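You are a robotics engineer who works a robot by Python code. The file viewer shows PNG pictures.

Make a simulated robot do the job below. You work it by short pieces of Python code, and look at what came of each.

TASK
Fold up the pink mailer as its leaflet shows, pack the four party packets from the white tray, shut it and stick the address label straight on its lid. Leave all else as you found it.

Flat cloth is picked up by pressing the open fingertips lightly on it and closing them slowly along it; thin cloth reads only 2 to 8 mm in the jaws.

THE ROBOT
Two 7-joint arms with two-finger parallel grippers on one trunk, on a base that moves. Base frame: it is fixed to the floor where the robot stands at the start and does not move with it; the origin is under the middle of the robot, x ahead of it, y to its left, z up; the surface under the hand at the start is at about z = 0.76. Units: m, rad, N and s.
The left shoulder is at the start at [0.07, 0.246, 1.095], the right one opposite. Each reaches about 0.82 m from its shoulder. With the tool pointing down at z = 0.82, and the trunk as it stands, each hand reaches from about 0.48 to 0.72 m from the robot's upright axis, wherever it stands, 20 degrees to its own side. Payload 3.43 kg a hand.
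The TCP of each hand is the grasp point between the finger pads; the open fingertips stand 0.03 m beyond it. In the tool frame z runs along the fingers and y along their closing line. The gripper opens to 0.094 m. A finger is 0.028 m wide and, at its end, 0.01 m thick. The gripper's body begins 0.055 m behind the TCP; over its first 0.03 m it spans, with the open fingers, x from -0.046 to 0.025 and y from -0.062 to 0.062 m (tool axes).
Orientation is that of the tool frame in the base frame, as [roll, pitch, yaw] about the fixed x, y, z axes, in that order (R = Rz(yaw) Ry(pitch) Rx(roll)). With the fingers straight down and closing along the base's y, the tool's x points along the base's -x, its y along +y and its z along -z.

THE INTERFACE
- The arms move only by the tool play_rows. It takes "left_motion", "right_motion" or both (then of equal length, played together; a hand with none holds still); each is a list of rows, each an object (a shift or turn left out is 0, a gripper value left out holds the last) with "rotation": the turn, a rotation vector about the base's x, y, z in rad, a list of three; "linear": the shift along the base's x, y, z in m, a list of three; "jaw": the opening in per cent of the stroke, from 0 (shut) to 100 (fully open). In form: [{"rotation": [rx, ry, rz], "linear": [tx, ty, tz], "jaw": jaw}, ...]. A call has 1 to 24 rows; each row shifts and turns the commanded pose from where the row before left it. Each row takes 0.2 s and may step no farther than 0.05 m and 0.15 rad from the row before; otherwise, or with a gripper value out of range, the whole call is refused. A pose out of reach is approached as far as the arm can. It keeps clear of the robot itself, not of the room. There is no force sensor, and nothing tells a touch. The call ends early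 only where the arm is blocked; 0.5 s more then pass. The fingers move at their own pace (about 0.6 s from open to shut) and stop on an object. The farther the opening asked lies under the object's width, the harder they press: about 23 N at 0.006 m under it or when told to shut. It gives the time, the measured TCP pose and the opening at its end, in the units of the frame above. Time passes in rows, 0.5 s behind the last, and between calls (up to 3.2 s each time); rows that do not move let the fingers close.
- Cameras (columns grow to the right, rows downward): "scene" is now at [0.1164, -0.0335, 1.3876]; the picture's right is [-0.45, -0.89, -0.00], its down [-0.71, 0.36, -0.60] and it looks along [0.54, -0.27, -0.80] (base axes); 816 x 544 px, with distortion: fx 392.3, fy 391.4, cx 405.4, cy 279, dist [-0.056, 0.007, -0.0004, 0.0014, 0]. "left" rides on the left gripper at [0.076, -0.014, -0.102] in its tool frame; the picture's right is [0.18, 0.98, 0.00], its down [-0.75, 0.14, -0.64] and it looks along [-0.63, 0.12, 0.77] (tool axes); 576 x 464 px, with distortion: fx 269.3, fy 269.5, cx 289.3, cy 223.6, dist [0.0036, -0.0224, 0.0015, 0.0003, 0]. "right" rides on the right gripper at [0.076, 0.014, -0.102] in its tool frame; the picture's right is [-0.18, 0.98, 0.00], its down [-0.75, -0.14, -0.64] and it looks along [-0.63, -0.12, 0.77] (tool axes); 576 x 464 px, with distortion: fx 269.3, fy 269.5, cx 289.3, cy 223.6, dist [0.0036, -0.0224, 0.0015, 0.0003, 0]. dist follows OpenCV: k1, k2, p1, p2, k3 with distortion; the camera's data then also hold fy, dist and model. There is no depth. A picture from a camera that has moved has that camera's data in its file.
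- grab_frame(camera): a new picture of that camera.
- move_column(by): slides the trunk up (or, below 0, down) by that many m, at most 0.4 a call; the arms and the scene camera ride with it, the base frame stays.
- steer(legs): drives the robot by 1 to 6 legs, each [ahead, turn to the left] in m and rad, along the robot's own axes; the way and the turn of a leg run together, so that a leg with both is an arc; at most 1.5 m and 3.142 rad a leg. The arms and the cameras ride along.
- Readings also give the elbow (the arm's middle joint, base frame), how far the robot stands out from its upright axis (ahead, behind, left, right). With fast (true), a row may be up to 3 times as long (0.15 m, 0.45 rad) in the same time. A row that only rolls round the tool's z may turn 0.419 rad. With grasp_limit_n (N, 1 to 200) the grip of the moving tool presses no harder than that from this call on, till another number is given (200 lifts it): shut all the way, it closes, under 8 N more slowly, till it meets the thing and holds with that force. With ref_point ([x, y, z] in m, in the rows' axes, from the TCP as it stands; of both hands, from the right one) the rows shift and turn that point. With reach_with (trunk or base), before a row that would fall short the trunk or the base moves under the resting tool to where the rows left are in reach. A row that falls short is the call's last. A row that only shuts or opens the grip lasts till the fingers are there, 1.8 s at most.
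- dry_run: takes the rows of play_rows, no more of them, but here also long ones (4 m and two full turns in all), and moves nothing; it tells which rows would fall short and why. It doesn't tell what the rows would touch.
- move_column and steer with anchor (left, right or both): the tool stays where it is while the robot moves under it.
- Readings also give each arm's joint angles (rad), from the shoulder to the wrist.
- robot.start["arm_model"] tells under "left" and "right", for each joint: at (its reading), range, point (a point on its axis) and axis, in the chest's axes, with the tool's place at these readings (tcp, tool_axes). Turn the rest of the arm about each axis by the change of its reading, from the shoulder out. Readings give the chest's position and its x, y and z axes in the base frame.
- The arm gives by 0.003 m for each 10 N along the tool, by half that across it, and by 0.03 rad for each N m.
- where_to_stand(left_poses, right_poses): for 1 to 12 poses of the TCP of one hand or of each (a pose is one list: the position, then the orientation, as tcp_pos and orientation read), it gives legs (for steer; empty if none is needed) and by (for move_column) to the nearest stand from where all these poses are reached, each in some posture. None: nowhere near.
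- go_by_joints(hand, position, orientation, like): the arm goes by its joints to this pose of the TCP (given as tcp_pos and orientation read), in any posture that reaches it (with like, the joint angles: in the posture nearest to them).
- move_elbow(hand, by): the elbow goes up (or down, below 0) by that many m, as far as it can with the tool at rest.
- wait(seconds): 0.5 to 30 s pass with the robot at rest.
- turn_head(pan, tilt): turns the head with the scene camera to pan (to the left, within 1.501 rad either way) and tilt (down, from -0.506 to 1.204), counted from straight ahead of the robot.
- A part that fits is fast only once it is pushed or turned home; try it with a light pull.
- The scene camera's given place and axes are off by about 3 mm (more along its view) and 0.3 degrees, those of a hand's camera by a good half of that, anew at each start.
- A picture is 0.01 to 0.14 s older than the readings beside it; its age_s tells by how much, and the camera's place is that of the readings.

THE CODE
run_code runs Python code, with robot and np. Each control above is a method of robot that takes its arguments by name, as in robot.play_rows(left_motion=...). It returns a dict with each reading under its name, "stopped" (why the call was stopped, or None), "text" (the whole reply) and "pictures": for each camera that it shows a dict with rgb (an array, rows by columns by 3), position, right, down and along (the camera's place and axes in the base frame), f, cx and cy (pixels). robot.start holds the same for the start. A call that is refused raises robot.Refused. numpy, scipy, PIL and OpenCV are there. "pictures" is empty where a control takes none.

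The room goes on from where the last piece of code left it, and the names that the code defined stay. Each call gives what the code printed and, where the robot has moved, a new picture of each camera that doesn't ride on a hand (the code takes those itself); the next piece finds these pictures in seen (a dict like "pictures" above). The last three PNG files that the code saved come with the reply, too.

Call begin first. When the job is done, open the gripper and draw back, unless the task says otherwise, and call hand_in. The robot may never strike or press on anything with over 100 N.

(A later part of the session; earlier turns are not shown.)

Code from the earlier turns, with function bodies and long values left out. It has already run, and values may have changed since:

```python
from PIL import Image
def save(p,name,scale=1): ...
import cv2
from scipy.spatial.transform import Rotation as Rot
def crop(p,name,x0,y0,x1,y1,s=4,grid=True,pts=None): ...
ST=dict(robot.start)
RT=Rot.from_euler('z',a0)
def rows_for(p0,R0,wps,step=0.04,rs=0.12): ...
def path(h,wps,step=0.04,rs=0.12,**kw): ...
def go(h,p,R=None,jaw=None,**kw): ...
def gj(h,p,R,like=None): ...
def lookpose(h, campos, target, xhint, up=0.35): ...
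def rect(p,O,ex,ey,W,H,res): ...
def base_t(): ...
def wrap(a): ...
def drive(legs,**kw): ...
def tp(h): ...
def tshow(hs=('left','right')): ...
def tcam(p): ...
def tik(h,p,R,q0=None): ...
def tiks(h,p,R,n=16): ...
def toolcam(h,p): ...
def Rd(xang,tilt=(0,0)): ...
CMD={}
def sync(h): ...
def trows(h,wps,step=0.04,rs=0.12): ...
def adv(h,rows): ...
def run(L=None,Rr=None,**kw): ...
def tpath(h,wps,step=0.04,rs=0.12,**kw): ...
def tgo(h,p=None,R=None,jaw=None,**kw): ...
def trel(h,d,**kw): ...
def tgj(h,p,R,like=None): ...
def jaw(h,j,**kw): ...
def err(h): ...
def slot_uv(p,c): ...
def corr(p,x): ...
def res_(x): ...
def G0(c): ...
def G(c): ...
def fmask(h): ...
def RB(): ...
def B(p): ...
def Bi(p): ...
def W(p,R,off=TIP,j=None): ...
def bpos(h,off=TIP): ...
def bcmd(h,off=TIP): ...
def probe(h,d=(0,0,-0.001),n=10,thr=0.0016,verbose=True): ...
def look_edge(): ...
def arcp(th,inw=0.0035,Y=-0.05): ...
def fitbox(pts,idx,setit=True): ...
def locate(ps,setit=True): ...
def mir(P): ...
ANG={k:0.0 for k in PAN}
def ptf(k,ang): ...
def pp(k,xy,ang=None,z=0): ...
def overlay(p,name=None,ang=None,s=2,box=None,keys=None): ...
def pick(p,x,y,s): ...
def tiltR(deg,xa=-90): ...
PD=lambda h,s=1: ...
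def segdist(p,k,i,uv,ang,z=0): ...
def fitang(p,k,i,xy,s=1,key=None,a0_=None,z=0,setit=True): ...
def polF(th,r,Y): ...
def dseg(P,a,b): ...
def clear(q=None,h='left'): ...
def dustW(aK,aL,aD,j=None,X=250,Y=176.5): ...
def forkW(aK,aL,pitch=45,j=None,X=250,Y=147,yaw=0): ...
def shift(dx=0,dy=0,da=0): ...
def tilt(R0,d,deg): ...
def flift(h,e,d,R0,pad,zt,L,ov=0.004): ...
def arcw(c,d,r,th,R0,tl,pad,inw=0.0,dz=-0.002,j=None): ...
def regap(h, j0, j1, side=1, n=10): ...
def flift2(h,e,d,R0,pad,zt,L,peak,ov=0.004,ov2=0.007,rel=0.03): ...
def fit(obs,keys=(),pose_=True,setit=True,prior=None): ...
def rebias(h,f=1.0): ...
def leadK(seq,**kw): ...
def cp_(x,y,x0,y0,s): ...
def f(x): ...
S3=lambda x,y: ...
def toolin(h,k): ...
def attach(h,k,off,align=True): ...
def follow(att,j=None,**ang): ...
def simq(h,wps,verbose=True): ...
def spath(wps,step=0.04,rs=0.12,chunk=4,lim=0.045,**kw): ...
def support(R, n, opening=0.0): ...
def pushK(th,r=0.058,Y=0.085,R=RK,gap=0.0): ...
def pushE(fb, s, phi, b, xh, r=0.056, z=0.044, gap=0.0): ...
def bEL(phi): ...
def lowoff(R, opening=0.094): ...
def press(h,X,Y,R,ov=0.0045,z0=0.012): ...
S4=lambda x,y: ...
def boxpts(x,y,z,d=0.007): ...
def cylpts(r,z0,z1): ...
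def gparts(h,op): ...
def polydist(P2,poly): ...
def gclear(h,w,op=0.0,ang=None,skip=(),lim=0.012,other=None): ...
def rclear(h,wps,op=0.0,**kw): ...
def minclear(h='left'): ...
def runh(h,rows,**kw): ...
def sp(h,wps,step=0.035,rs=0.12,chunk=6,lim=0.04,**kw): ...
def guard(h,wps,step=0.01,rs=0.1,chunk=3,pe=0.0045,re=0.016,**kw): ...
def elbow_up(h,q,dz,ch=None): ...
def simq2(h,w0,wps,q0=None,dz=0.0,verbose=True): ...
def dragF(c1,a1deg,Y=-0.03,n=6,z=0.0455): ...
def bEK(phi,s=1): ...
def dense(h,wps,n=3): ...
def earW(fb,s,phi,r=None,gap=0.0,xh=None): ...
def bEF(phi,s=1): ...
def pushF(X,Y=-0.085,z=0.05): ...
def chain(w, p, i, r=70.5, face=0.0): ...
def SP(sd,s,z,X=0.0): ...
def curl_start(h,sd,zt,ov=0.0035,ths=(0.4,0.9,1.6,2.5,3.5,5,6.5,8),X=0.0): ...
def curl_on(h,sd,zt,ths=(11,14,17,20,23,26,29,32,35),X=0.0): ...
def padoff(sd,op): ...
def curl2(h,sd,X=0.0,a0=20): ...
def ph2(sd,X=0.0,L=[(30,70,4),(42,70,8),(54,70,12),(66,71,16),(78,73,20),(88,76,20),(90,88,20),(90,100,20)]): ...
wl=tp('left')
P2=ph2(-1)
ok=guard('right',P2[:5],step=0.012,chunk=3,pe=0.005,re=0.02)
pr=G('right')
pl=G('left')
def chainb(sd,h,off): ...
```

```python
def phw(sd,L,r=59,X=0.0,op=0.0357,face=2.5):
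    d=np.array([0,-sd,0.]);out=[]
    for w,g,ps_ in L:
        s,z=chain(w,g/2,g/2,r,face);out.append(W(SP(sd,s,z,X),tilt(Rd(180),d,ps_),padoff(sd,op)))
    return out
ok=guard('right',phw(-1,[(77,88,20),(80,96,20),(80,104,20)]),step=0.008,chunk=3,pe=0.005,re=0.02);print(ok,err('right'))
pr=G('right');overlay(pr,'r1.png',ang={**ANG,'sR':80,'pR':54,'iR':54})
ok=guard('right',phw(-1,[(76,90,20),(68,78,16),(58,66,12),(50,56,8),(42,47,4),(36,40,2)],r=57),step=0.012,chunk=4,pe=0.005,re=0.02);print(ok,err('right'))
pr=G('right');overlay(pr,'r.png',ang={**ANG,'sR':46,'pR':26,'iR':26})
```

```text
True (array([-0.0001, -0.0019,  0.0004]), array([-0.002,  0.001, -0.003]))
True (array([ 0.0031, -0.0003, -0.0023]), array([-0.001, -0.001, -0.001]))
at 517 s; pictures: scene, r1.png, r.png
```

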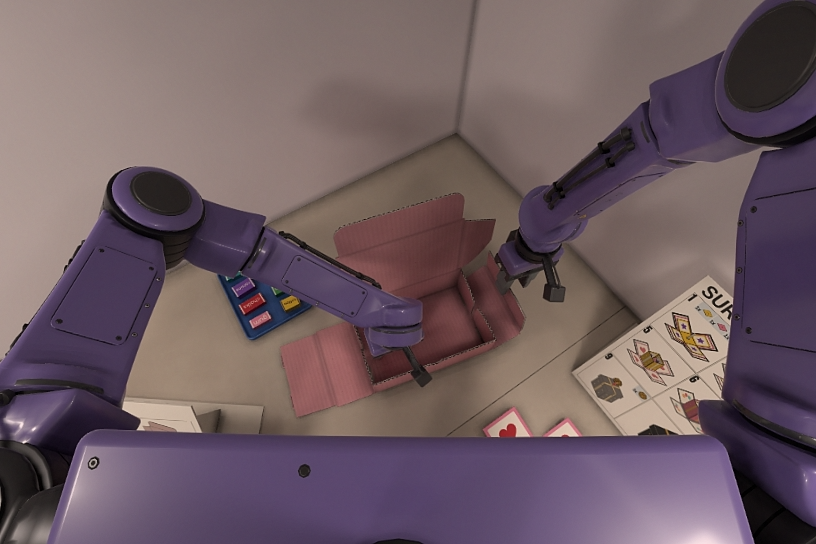

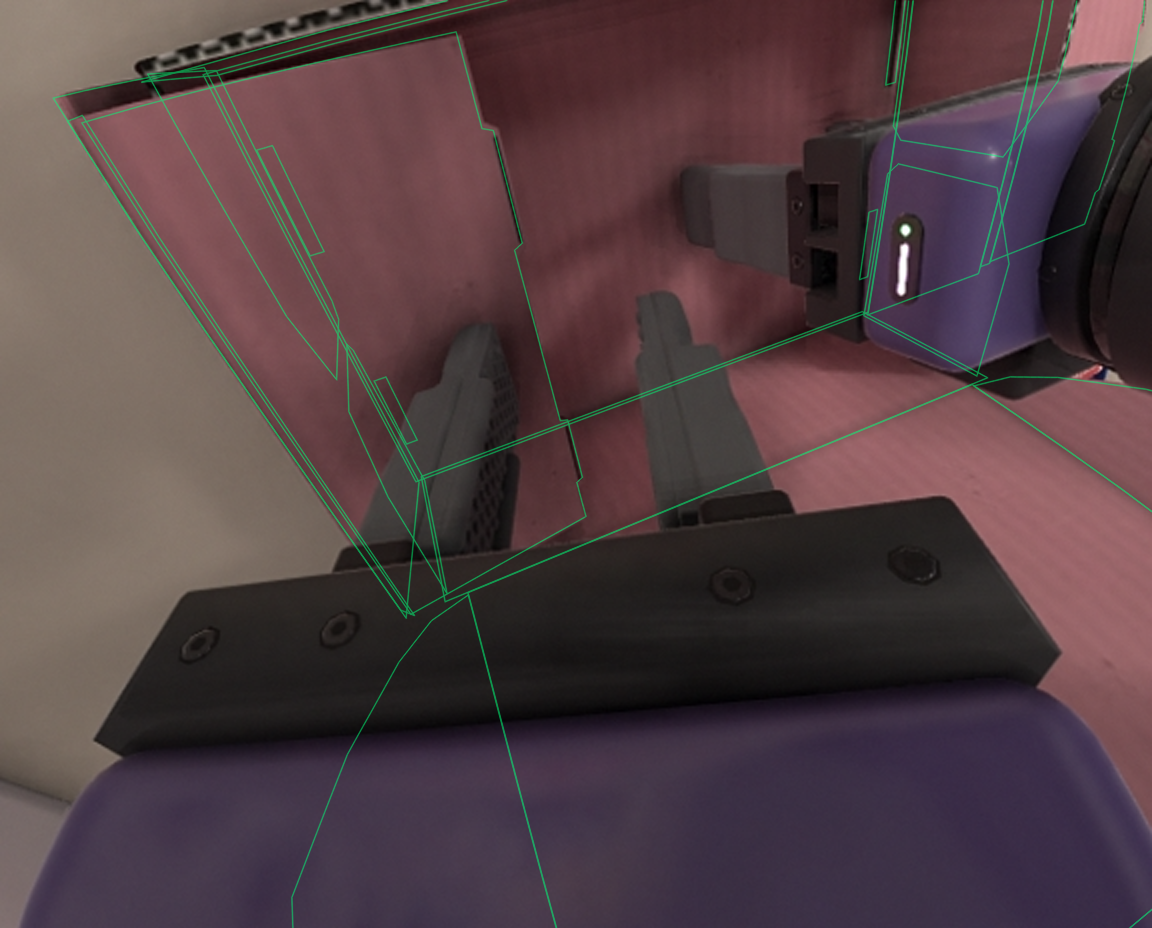

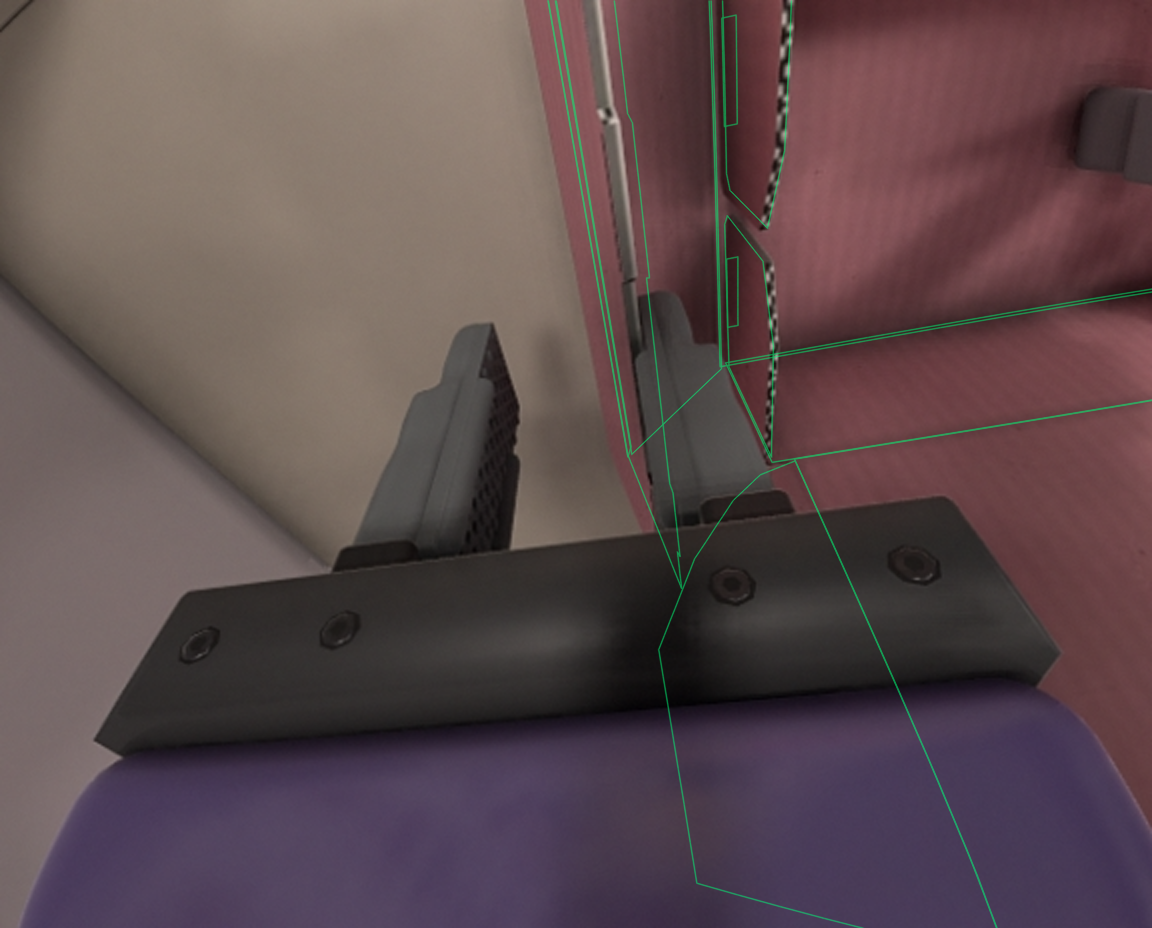

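```python
p,R=CMD['right']
tpath('right',[(p+RB().apply([0,0.014,0]),R,None),(p+RB().apply([0,0.016,0.055]),R,None)],step=0.015)
def ph3(sd,w,g,psi,r=48,stand=0.0,X=0.0,opmax=62.0,slack=0.0):
    d=np.array([0,-sd,0.]);a=np.radians(w+g);ps_=np.radians(psi)
    n=np.array([np.cos(ps_),-np.sin(ps_)]);er=np.array([np.cos(a),np.sin(a)]);en=np.array([np.sin(a),-np.cos(a)])
    S=np.array(chain(w,g/2,g/2,0))*1000
    Pi=S+(r+4*(n@er)*max(0,min(1,(215-w-g)/40)))*er+en*(1+stand+max(0,8*(n@en)))
    wr=np.radians(w);nw=np.array([np.sin(wr),-np.cos(wr)]);ew=np.array([np.cos(wr),np.sin(wr)])
    den=n@nw;op=opmax
    if den>0.3:
        o=(1+slack-(Pi-[0,-1])@nw)/den
        if ((Pi+o*n)-[0,-1])@ew<68: op=min(opmax,o)
    Po=Pi+op*n
    return W(SP(sd,Pi[0]/1000,Pi[1]/1000,X),tilt(Rd(180),d,psi),padoff(-sd,op/1000)),op,Pi,Po
L3=[(45,53,15,12),(45,53,15,0),(52,60,19,0),(60,68,23,0),(68,77,26,0),(74,86,28,0),(78,94,28,0),(83,99,26,0),(87,105,23,0),(88,113,20,0),(88.5,122,16,0),(88.5,131,13,0),(88.5,140,10,0),(89,148,7,0),(89,155,4,0),(89,162,2,0),(89.5,168,1,0),(90,174,0,0),(90,180,0,0)]
wl=tp('left');wps=[]
for w,g,psi,st in L3:
    wp,op,Pi,Po=ph3(-1,w,g,psi,stand=st);wps.append(wp)
    print(w,g,psi,round(op,1),Pi.round(0),Po.round(0),gclear('right',wp,op/1000,ang=dict(sR=w,pR=g/2,iR=g/2),skip=('sR','pR','iR','table'),other=(wl,0.056)))
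simq('right',[wps[i] for i in (0,3,5,8,12,18)])
pr=G('right');overlay(pr,'r.png',ang={**ANG,'sR':46,'pR':26,'iR':26});None
```

```text
45 53 15 62.0 [ 68. 106.] [128.  90.] {}
45 53 15 62.0 [ 56. 104.] [116.  88.] {}
52 60 19 62.0 [ 36. 108.] [94. 88.] {}
60 68 23 62.0 [ 13. 107.] [70. 83.] {}
68 77 26 62.0 [ -9. 100.] [47. 73.] {}
74 86 28 62.0 [-24.  91.] [31. 62.] {}
78 94 28 52.0 [-32.  83.] [14. 59.] {}
83 99 26 53.5 [-41.  76.] [ 8. 53.] {'f-:eKR': 8, 'f-:eFR': 10}
87 105 23 54.2 [-46.  68.] [ 4. 47.] {'f-:eKR': 4, 'f-:eFR': 6}
88 113 20 52.6 [-47.  60.] [ 3. 42.] {'f-:eKR': 3, 'f-:eFR': 5}
88.5 122 16 49.2 [-45.  52.] [ 2. 39.] {'f-:eKR': 3, 'f-:eFR': 4}
88.5 131 13 44.7 [-42.  46.] [ 2. 36.] {'f-:eKR': 3, 'f-:eFR': 4}
88.5 140 10 39.2 [-37.  40.] [ 2. 33.] {'f-:eKR': 3, 'f-:eFR': 4}
89 148 7 33.7 [-32.  35.] [ 2. 31.] {'f-:eKR': 2, 'f-:eFR': 4}
89 155 4 28.6 [-27.  31.] [ 2. 29.] {'f-:eKR': 2, 'f-:eFR': 4}
89 162 2 23.2 [-22.  29.] [ 2. 28.] {'f-:eKR': 2, 'f-:eFR': 4}
89.5 168 1 18.4 [-17.  27.] [ 1. 26.] {'f-:eKR': 2, 'f-:eFR': 3}
90 174 0 13.5 [-13.  25.] [ 1. 25.] {'f+:eKR': 10, 'f+:eFR': 9, 'f-:eKR': 2, 'f-:eFR': 3}
90 180 0 8.5 [-8. 24.] [ 1. 24.] {'f+:eKR': 5, 'f+:eFR': 3, 'f-:eKR': 2, 'f-:eFR': 3}
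[ 0.521 -0.806  0.89 ] [ 2.11  0.44  0.2   1.78 -0.24 -0.59 -0.12] e 0.0 clr 0.119 wrist [0.51, -0.85, 1.07] elb [0.33, -0.83, 1.36]
[ 0.532 -0.755  0.885] [ 2.04  0.49  0.3   1.81 -0.19 -0.59 -0.14] e 0.0 clr 0.146 wrist [0.52, -0.83, 1.06] elb [0.33, -0.84, 1.34]
[ 0.539 -0.72   0.866] [ 1.93  0.5   0.39  1.78 -0.16 -0.57 -0.18] e 0.0 clr 0.15 wrist [0.52, -0.81, 1.03] elb [0.34, -0.84, 1.31]
[ 0.545 -0.694  0.848] [ 1.92  0.34  0.36  1.81 -0.2  -0.41 -0.11] e 0.0 clr 0.178 wrist [0.53, -0.77, 1.02] elb [0.38, -0.82, 1.32]
[ 0.545 -0.691  0.828] [ 1.97  0.01  0.24  1.82 -0.21 -0.25  0.04] e 0.0 clr 0.184 wrist [0.54, -0.72, 1.02] elb [0.43, -0.75, 1.33]
[ 0.544 -0.7    0.817] [ 1.98 -0.24  0.14  1.81 -0.17 -0.19  0.16] e 0.0 clr 0.182 wrist [0.54, -0.7, 1.01] elb [0.46, -0.69, 1.33]
at 519 s; pictures: scene, r.png
```

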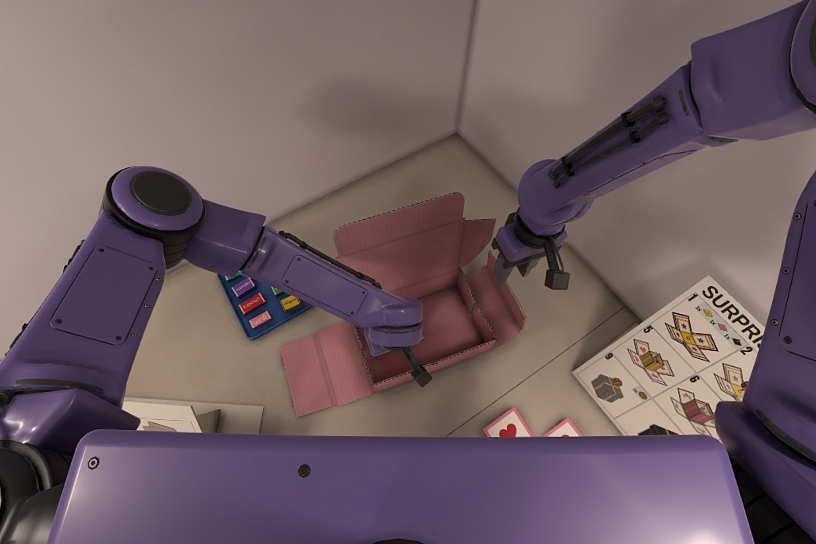

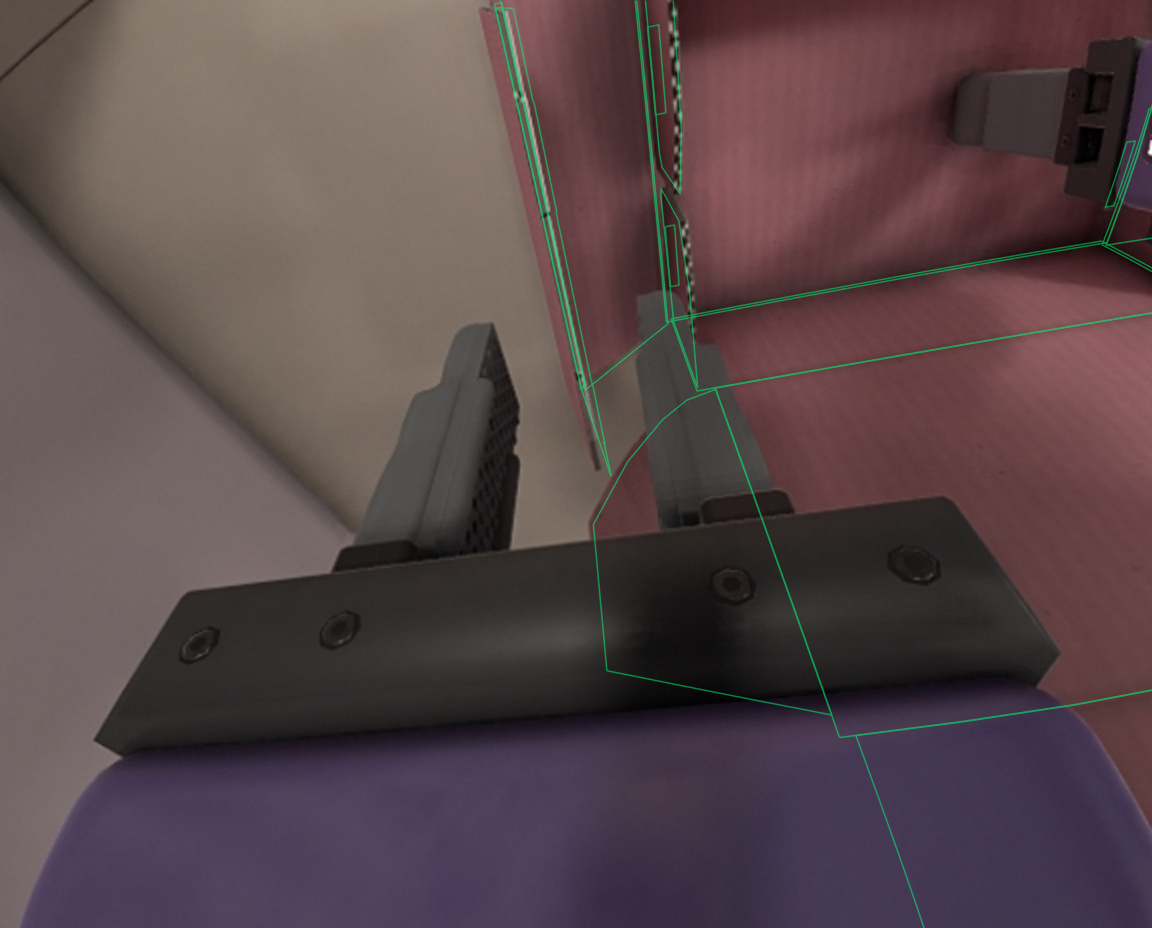

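```python
ANG.update(sR=43,pR=27,iR=27)
w0,op,_,_=ph3(-1,43,54,15,stand=14,opmax=54)
sp('right',[(w0[0]+[0,0,0.05],w0[1],54/0.94),w0],step=0.03);rebias('right',0.5)
wps=[ph3(-1,w,g,psi,opmax=54,slack=2.0)[0] for w,g,psi in [(43,54,15),(52,60,19),(60,68,23),(68,77,26),(74,86,28),(79,94,28),(83,99,26),(87,105,23)]]
ok=guard('right',wps,step=0.012,chunk=3,pe=0.005,re=0.02);print(ok,err('right'),ST['right_opening'] if 'right_opening' in ST else '')
tshow(['right'])
pr=G('right');overlay(pr,'r.png',ang={**ANG,'sR':86,'pR':52.5,'iR':52.5});None
```

```text
GUARD stop at row 15 of 14 [-0.0005  0.0003  0.0032] [-0.002 -0.004 -0.004] [-0.0004 -0.1013  0.0607]
False (array([-0.0005,  0.0003,  0.0032]), array([-0.002, -0.004, -0.004])) 0.054
right tcp [ 0.5443 -0.6931  0.851 ] x [-0.98  0.21 -0.  ] z [ 0.09  0.38 -0.92] open 0.054 q [1.94, 0.33, 0.35, 1.82, -0.18, -0.4, -0.13] elb [ 0.38 -0.82  1.32]
at 526 s; pictures: scene, r.png
```

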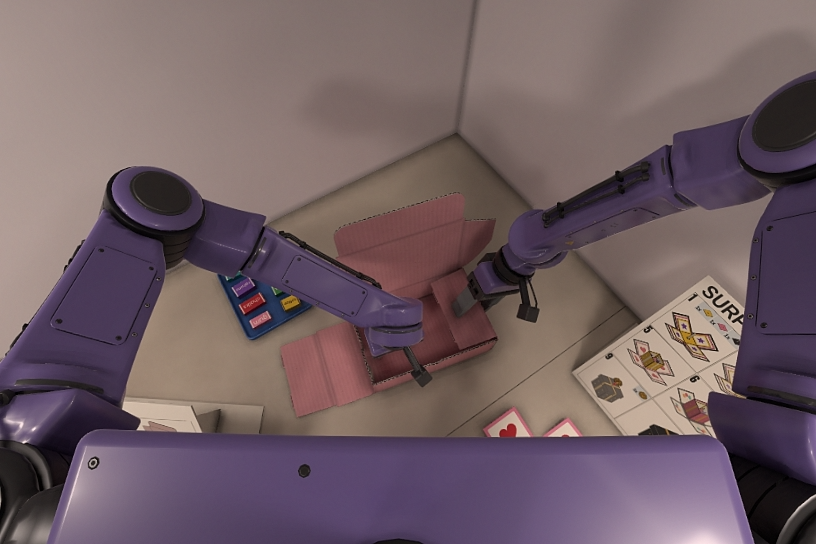

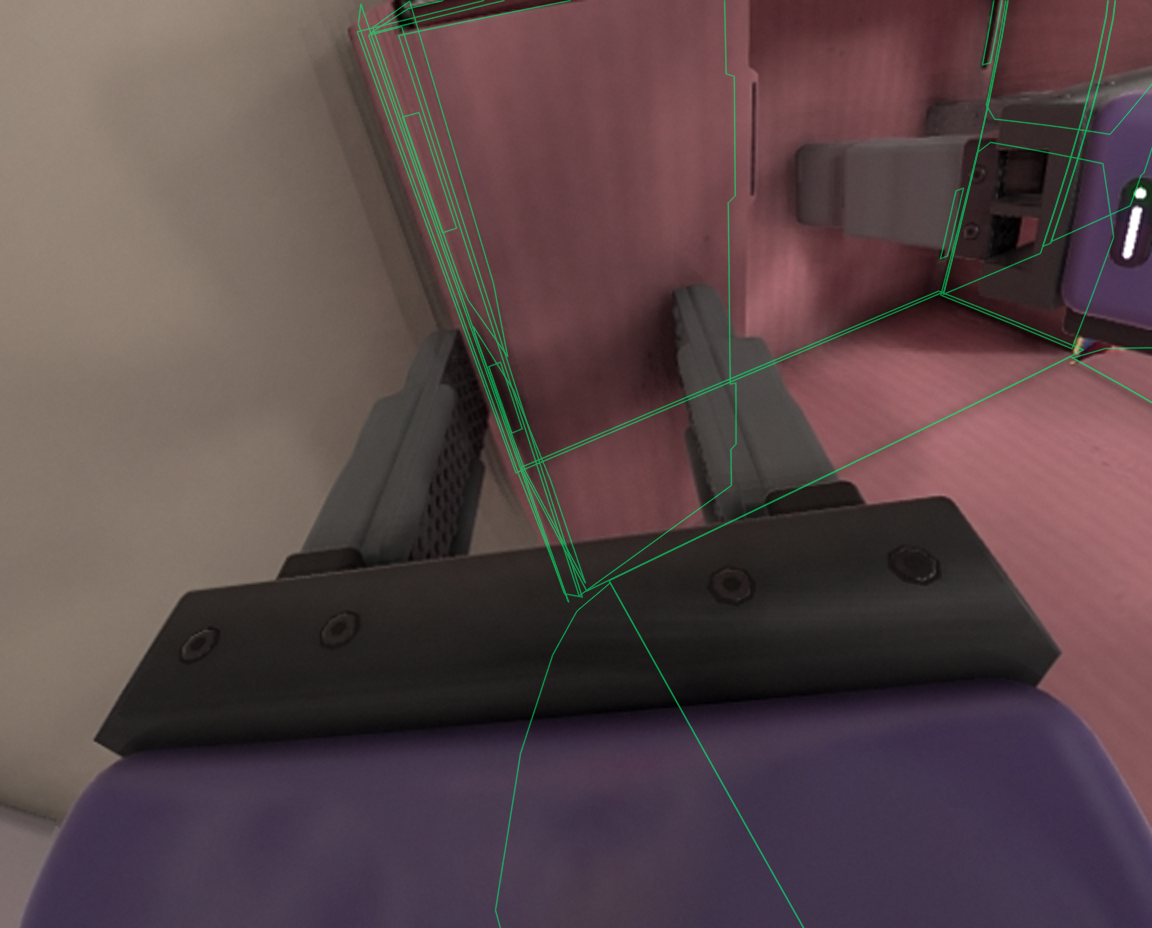

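```python
def roll(h,sd,L,slack=0.5,opmax=54,r=48):
    rows=[];p0,R0=CMD[h]
    for w,g,psi in L:
        wp,op,Pi,Po=ph3(sd,w,g,psi,opmax=opmax,slack=slack,r=r)
        rr=rows_for(RT.apply(p0),RT*R0,[(RT.apply((p0+wp[0])/2),RT*Rot.from_rotvec((wp[1]*R0.inv()).as_rotvec()/2)*R0),(RT.apply(wp[0]),RT*wp[1])],0.04,0.12)
        rr[-1]['jaw']=float(op/0.94);rows+=rr;p0,R0=wp[0],wp[1]
    runh(h,rows);print(err(h),round(op,1));tshow([h])
roll('right',-1,[(88,118,18),(88.5,127,14.5),(88.5,135,11.5),(88.5,142,9),(89,149,6.5)])
pr=G('right');overlay(pr,'r.png',ang={**ANG,'sR':89,'pR':74.5,'iR':74.5});None
```

```text
(array([ 0.0006, -0.0005,  0.0012]), array([-0.007, -0.007,  0.   ])) 33.5
right tcp [ 0.5457 -0.6925  0.826 ] x [-0.98  0.21 -0.01] z [ 0.03  0.1  -0.99] open 0.0319 q [1.99, -0.09, 0.2, 1.83, -0.16, -0.21, 0.05] elb [ 0.45 -0.72  1.34]
at 529 s; pictures: scene, r.png
```

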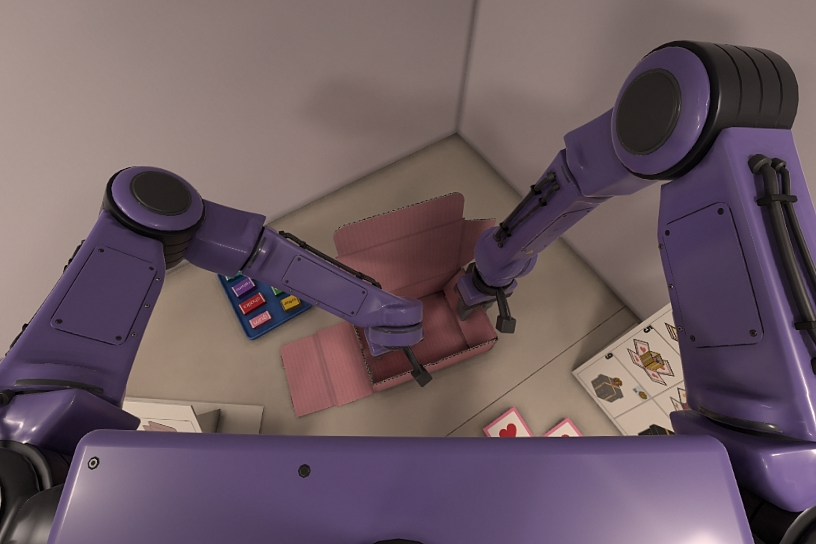

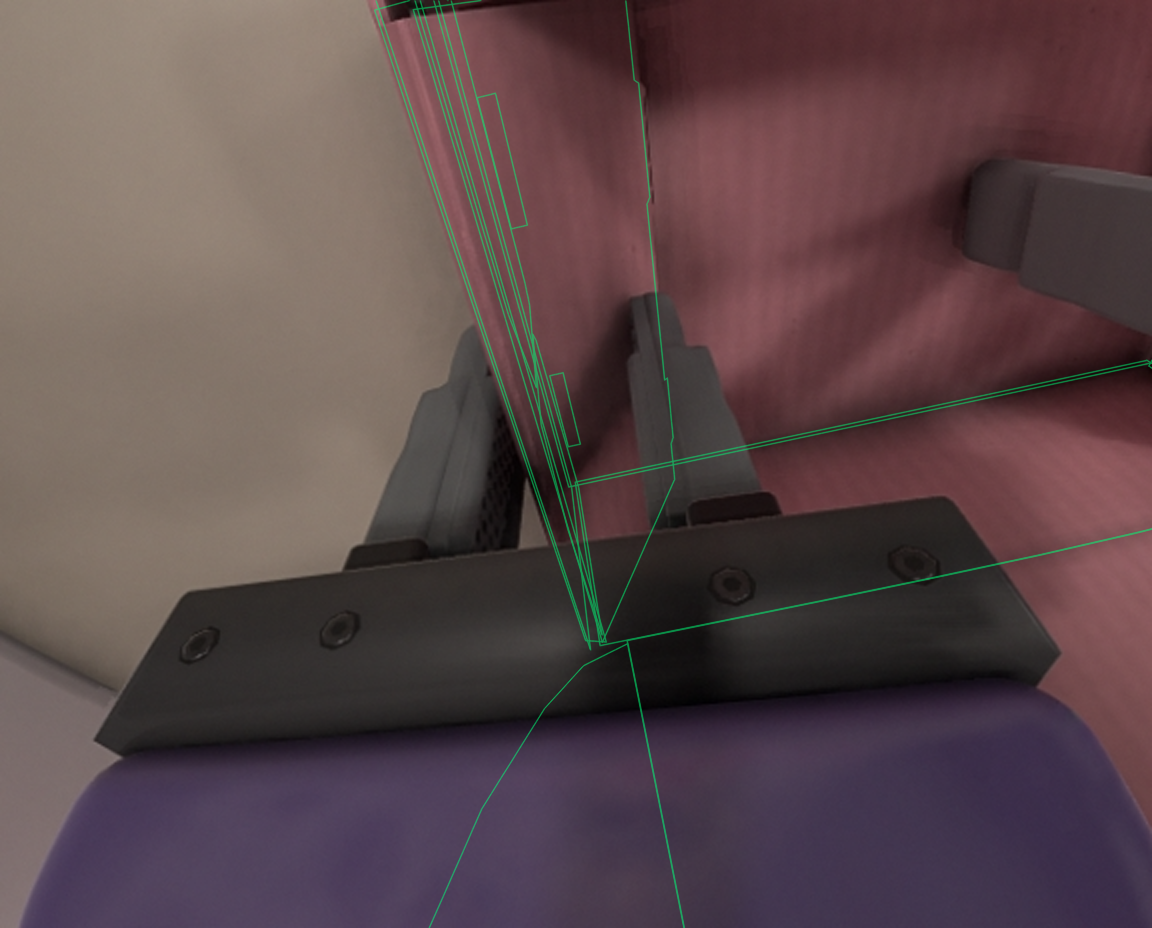

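```python
roll('right',-1,[(89,155,4),(89,161,2),(89.5,167,1),(90,172,0),(90,176.5,0),(90,181,0)],slack=0.3)
ANG.update(sR=90,pR=90,iR=90)
pr=G('right');overlay(pr,'r.png');save(pr,'r1.png',2);pl=G('left');save(pl,'l.png',2)
```

```text
(array([0.0007, 0.0006, 0.0053]), array([ 0.   , -0.006, -0.005])) 8.0
right tcp [ 0.5441 -0.6998  0.8224] x [-0.98  0.21 -0.01] z [ 0.01  0.   -1.  ] open 0.0132 q [1.99, -0.24, 0.14, 1.82, -0.13, -0.18, 0.12] elb [ 0.46 -0.69  1.34]
at 532 s; pictures: scene, r.png, r1.png, l.png
```

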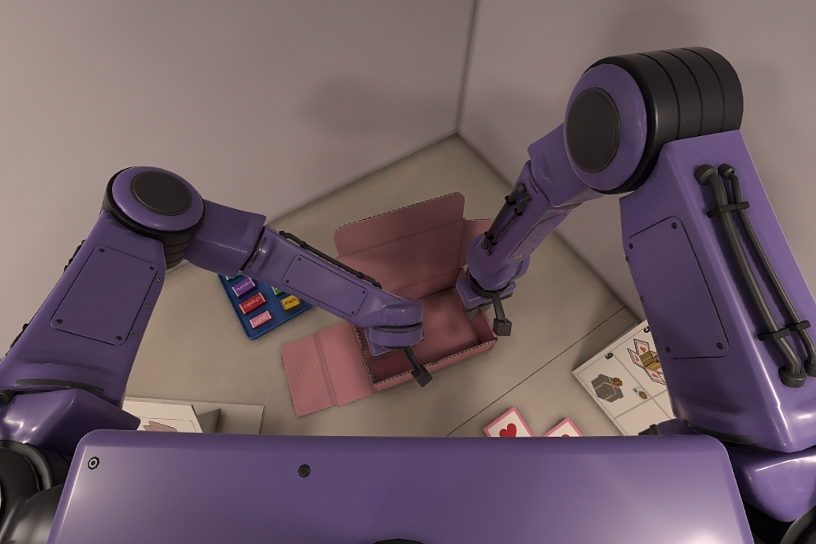

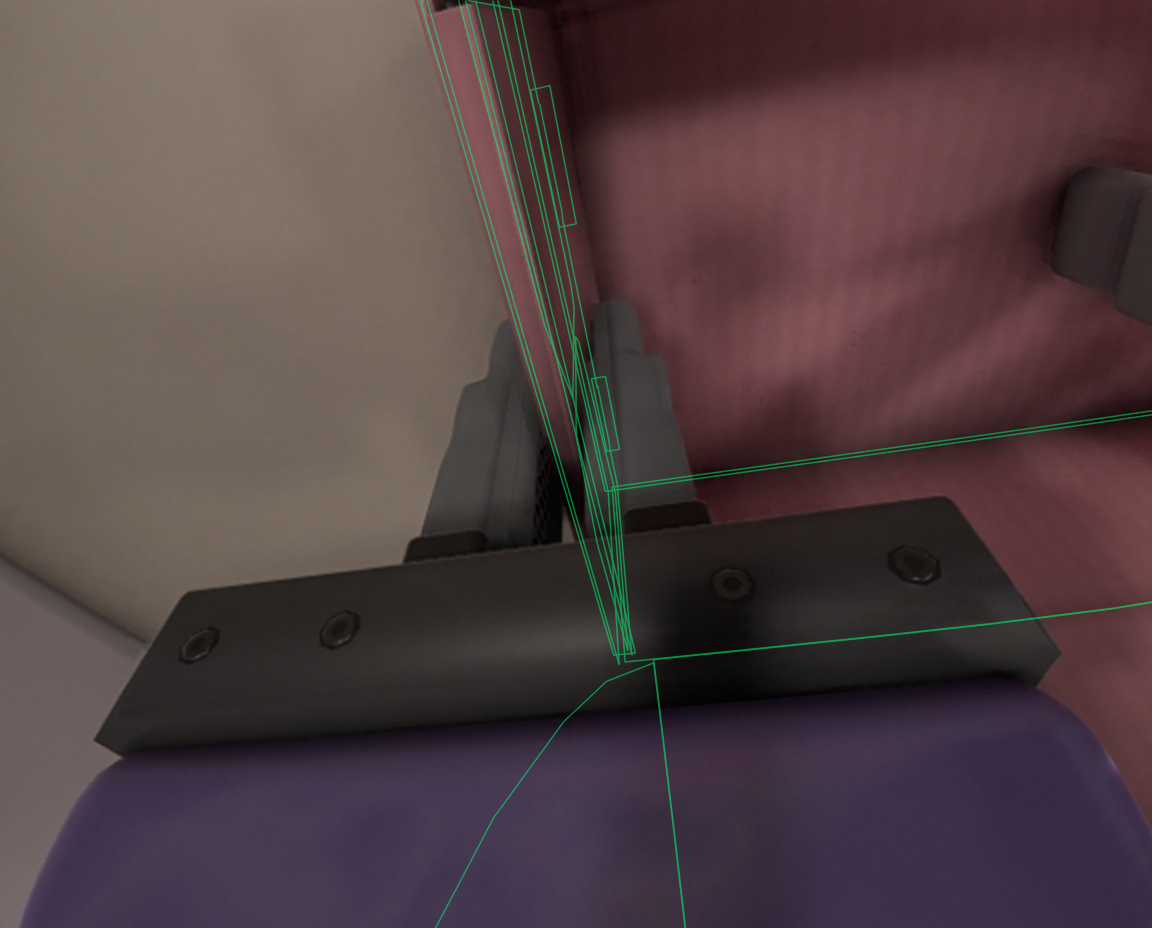

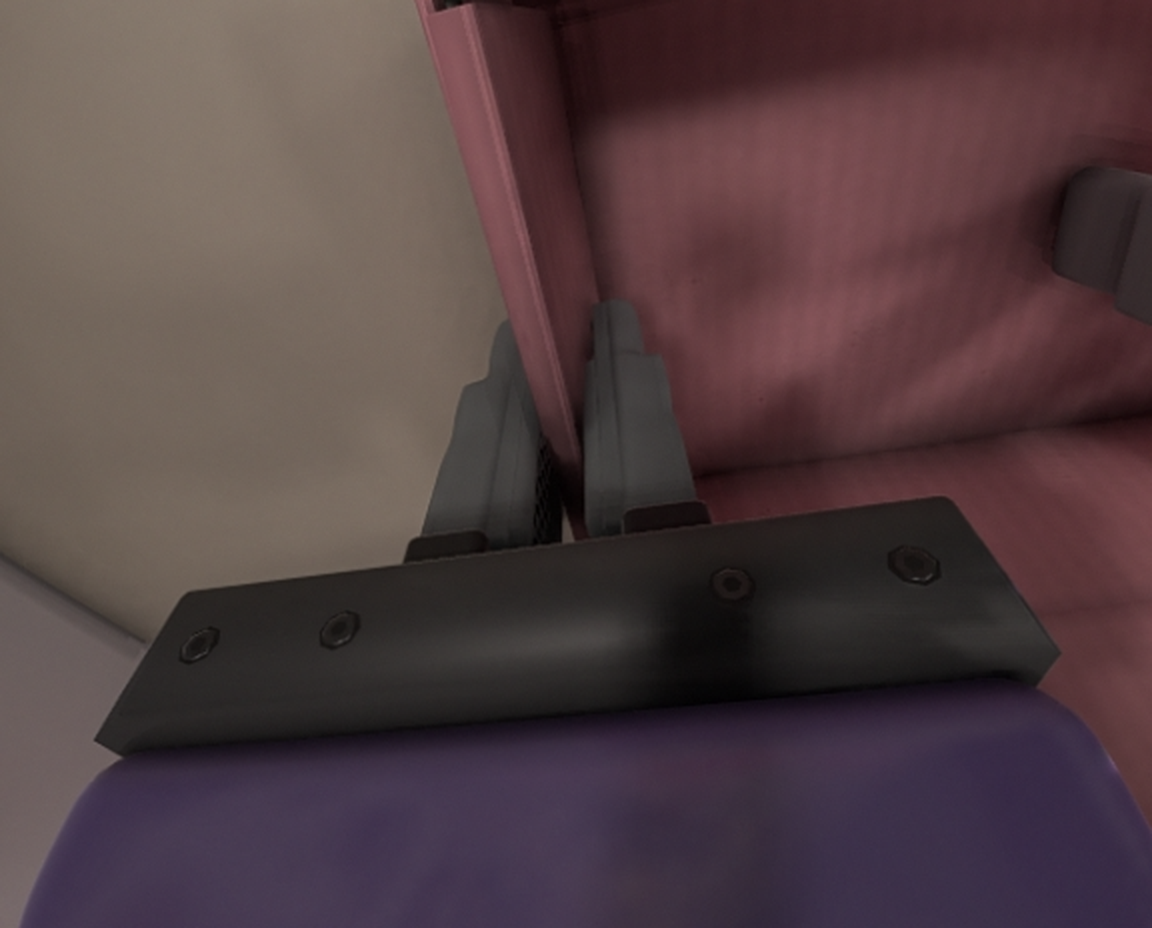

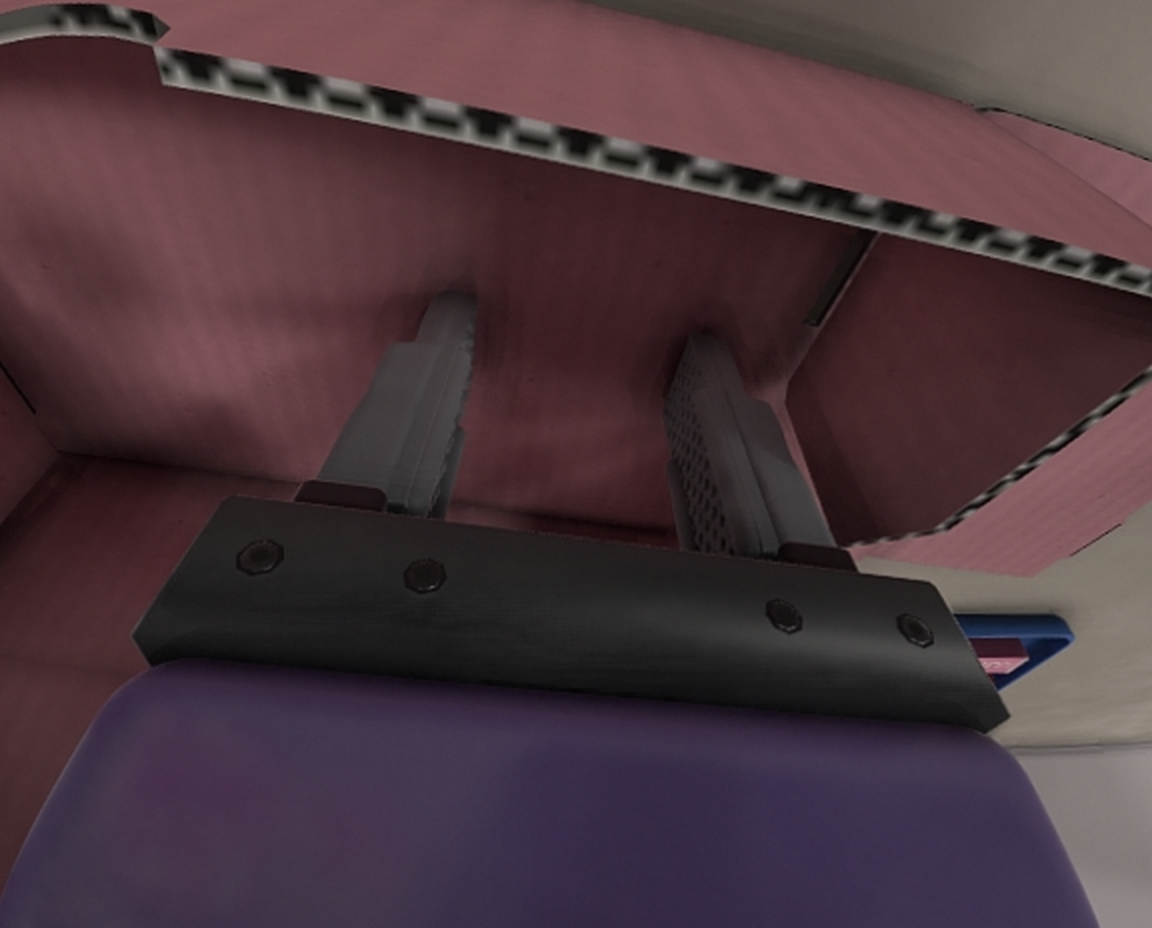

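```python
trel('right',[0,0,0.0065],step=0.002);print(err('right'));tshow(['right'])
jaw('right',0);print(err('right'));tshow(['right'])
pr=G('right');save(pr,'r1.png',2);pl=G('left');crop(pl,'l.png',0,100,160,280,s=5,grid=False)
```

```text
(array([ 0.0001,  0.0006, -0.0005]), array([-0.001, -0.006, -0.007]))
right tcp [ 0.5435 -0.6998  0.8231] x [-0.98  0.21 -0.01] z [ 0.01 -0.   -1.  ] open 0.0131 q [2.0, -0.24, 0.14, 1.83, -0.13, -0.18, 0.12] elb [ 0.46 -0.68  1.34]
(array([ 0.0002,  0.0005, -0.0004]), array([-0.001, -0.006, -0.007]))
right tcp [ 0.5436 -0.6999  0.8232] x [-0.98  0.21 -0.01] z [ 0.01 -0.   -1.  ] open 0.0131 q [2.0, -0.24, 0.14, 1.83, -0.13, -0.18, 0.12] elb [ 0.46 -0.68  1.34]
at 533 s; pictures: scene, r1.png, l.png
```

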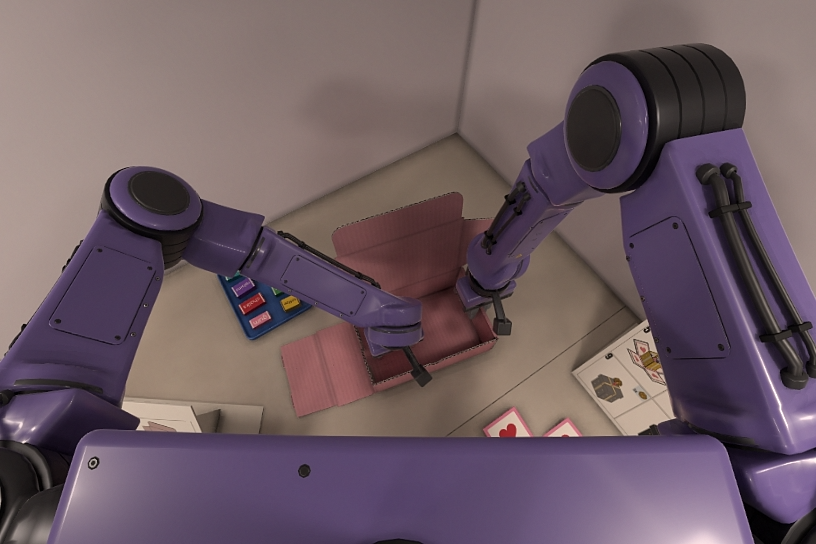

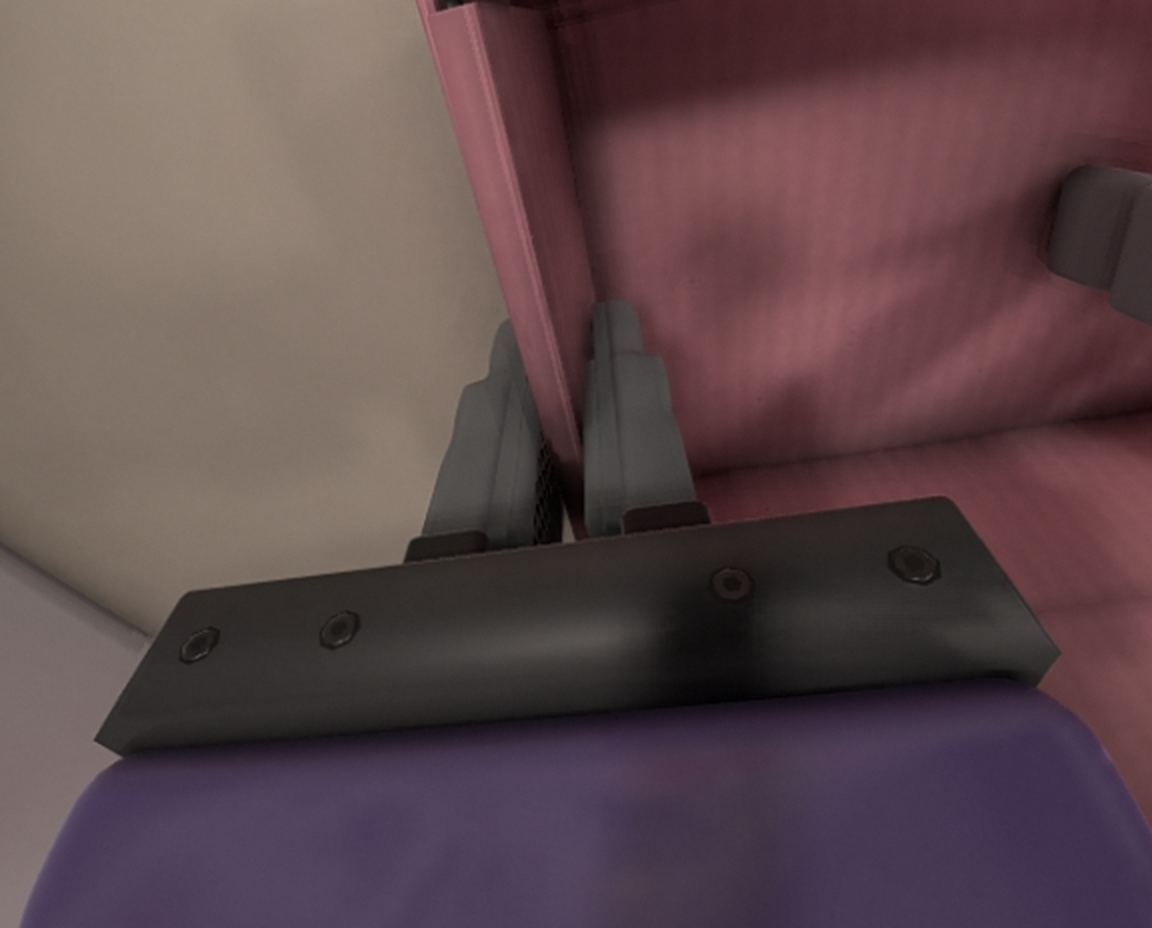

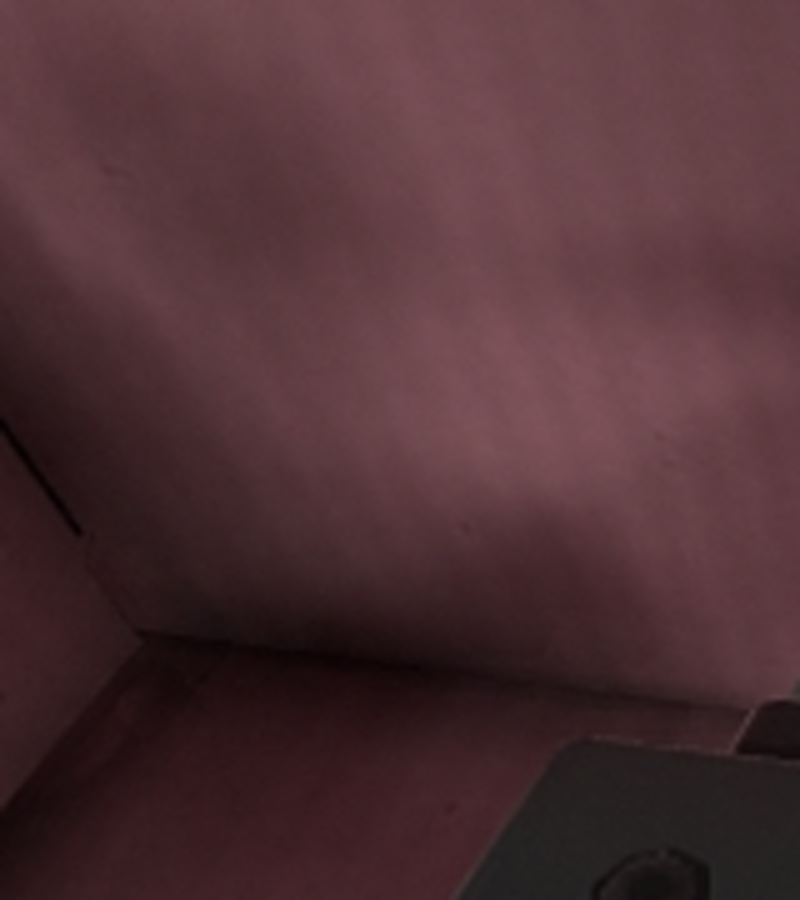

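```python
def enh(p,name,x0,y0,x1,y1,s=5,g=0.6,ov=False,keys=None,ang=None):
    q=dict(p);a=p['rgb'].astype(float);c=a[y0:y1,x0:x1];m=np.percentile(c,99.5);q['rgb']=(255*np.clip(a/m,0,1)**g).astype(np.uint8)
    if ov: overlay(q,name,ang=ang,s=s,box=(x0,y0,x1,y1),keys=keys)
    else: Image.fromarray(cv2.resize(q['rgb'][y0:y1,x0:x1],None,fx=s,fy=s,interpolation=cv2.INTER_CUBIC)).save(name)
enh(pr,'a.png',190,0,360,200,s=5);enh(pr,'b.png',190,0,360,200,s=5,ov=True,keys=['base','iR','F'])
enh(pl,'c.png',0,150,110,280,s=7,ov=True,keys=['base','iR','K'])
```

```text
at 533 s; pictures: a.png, b.png, c.png
```

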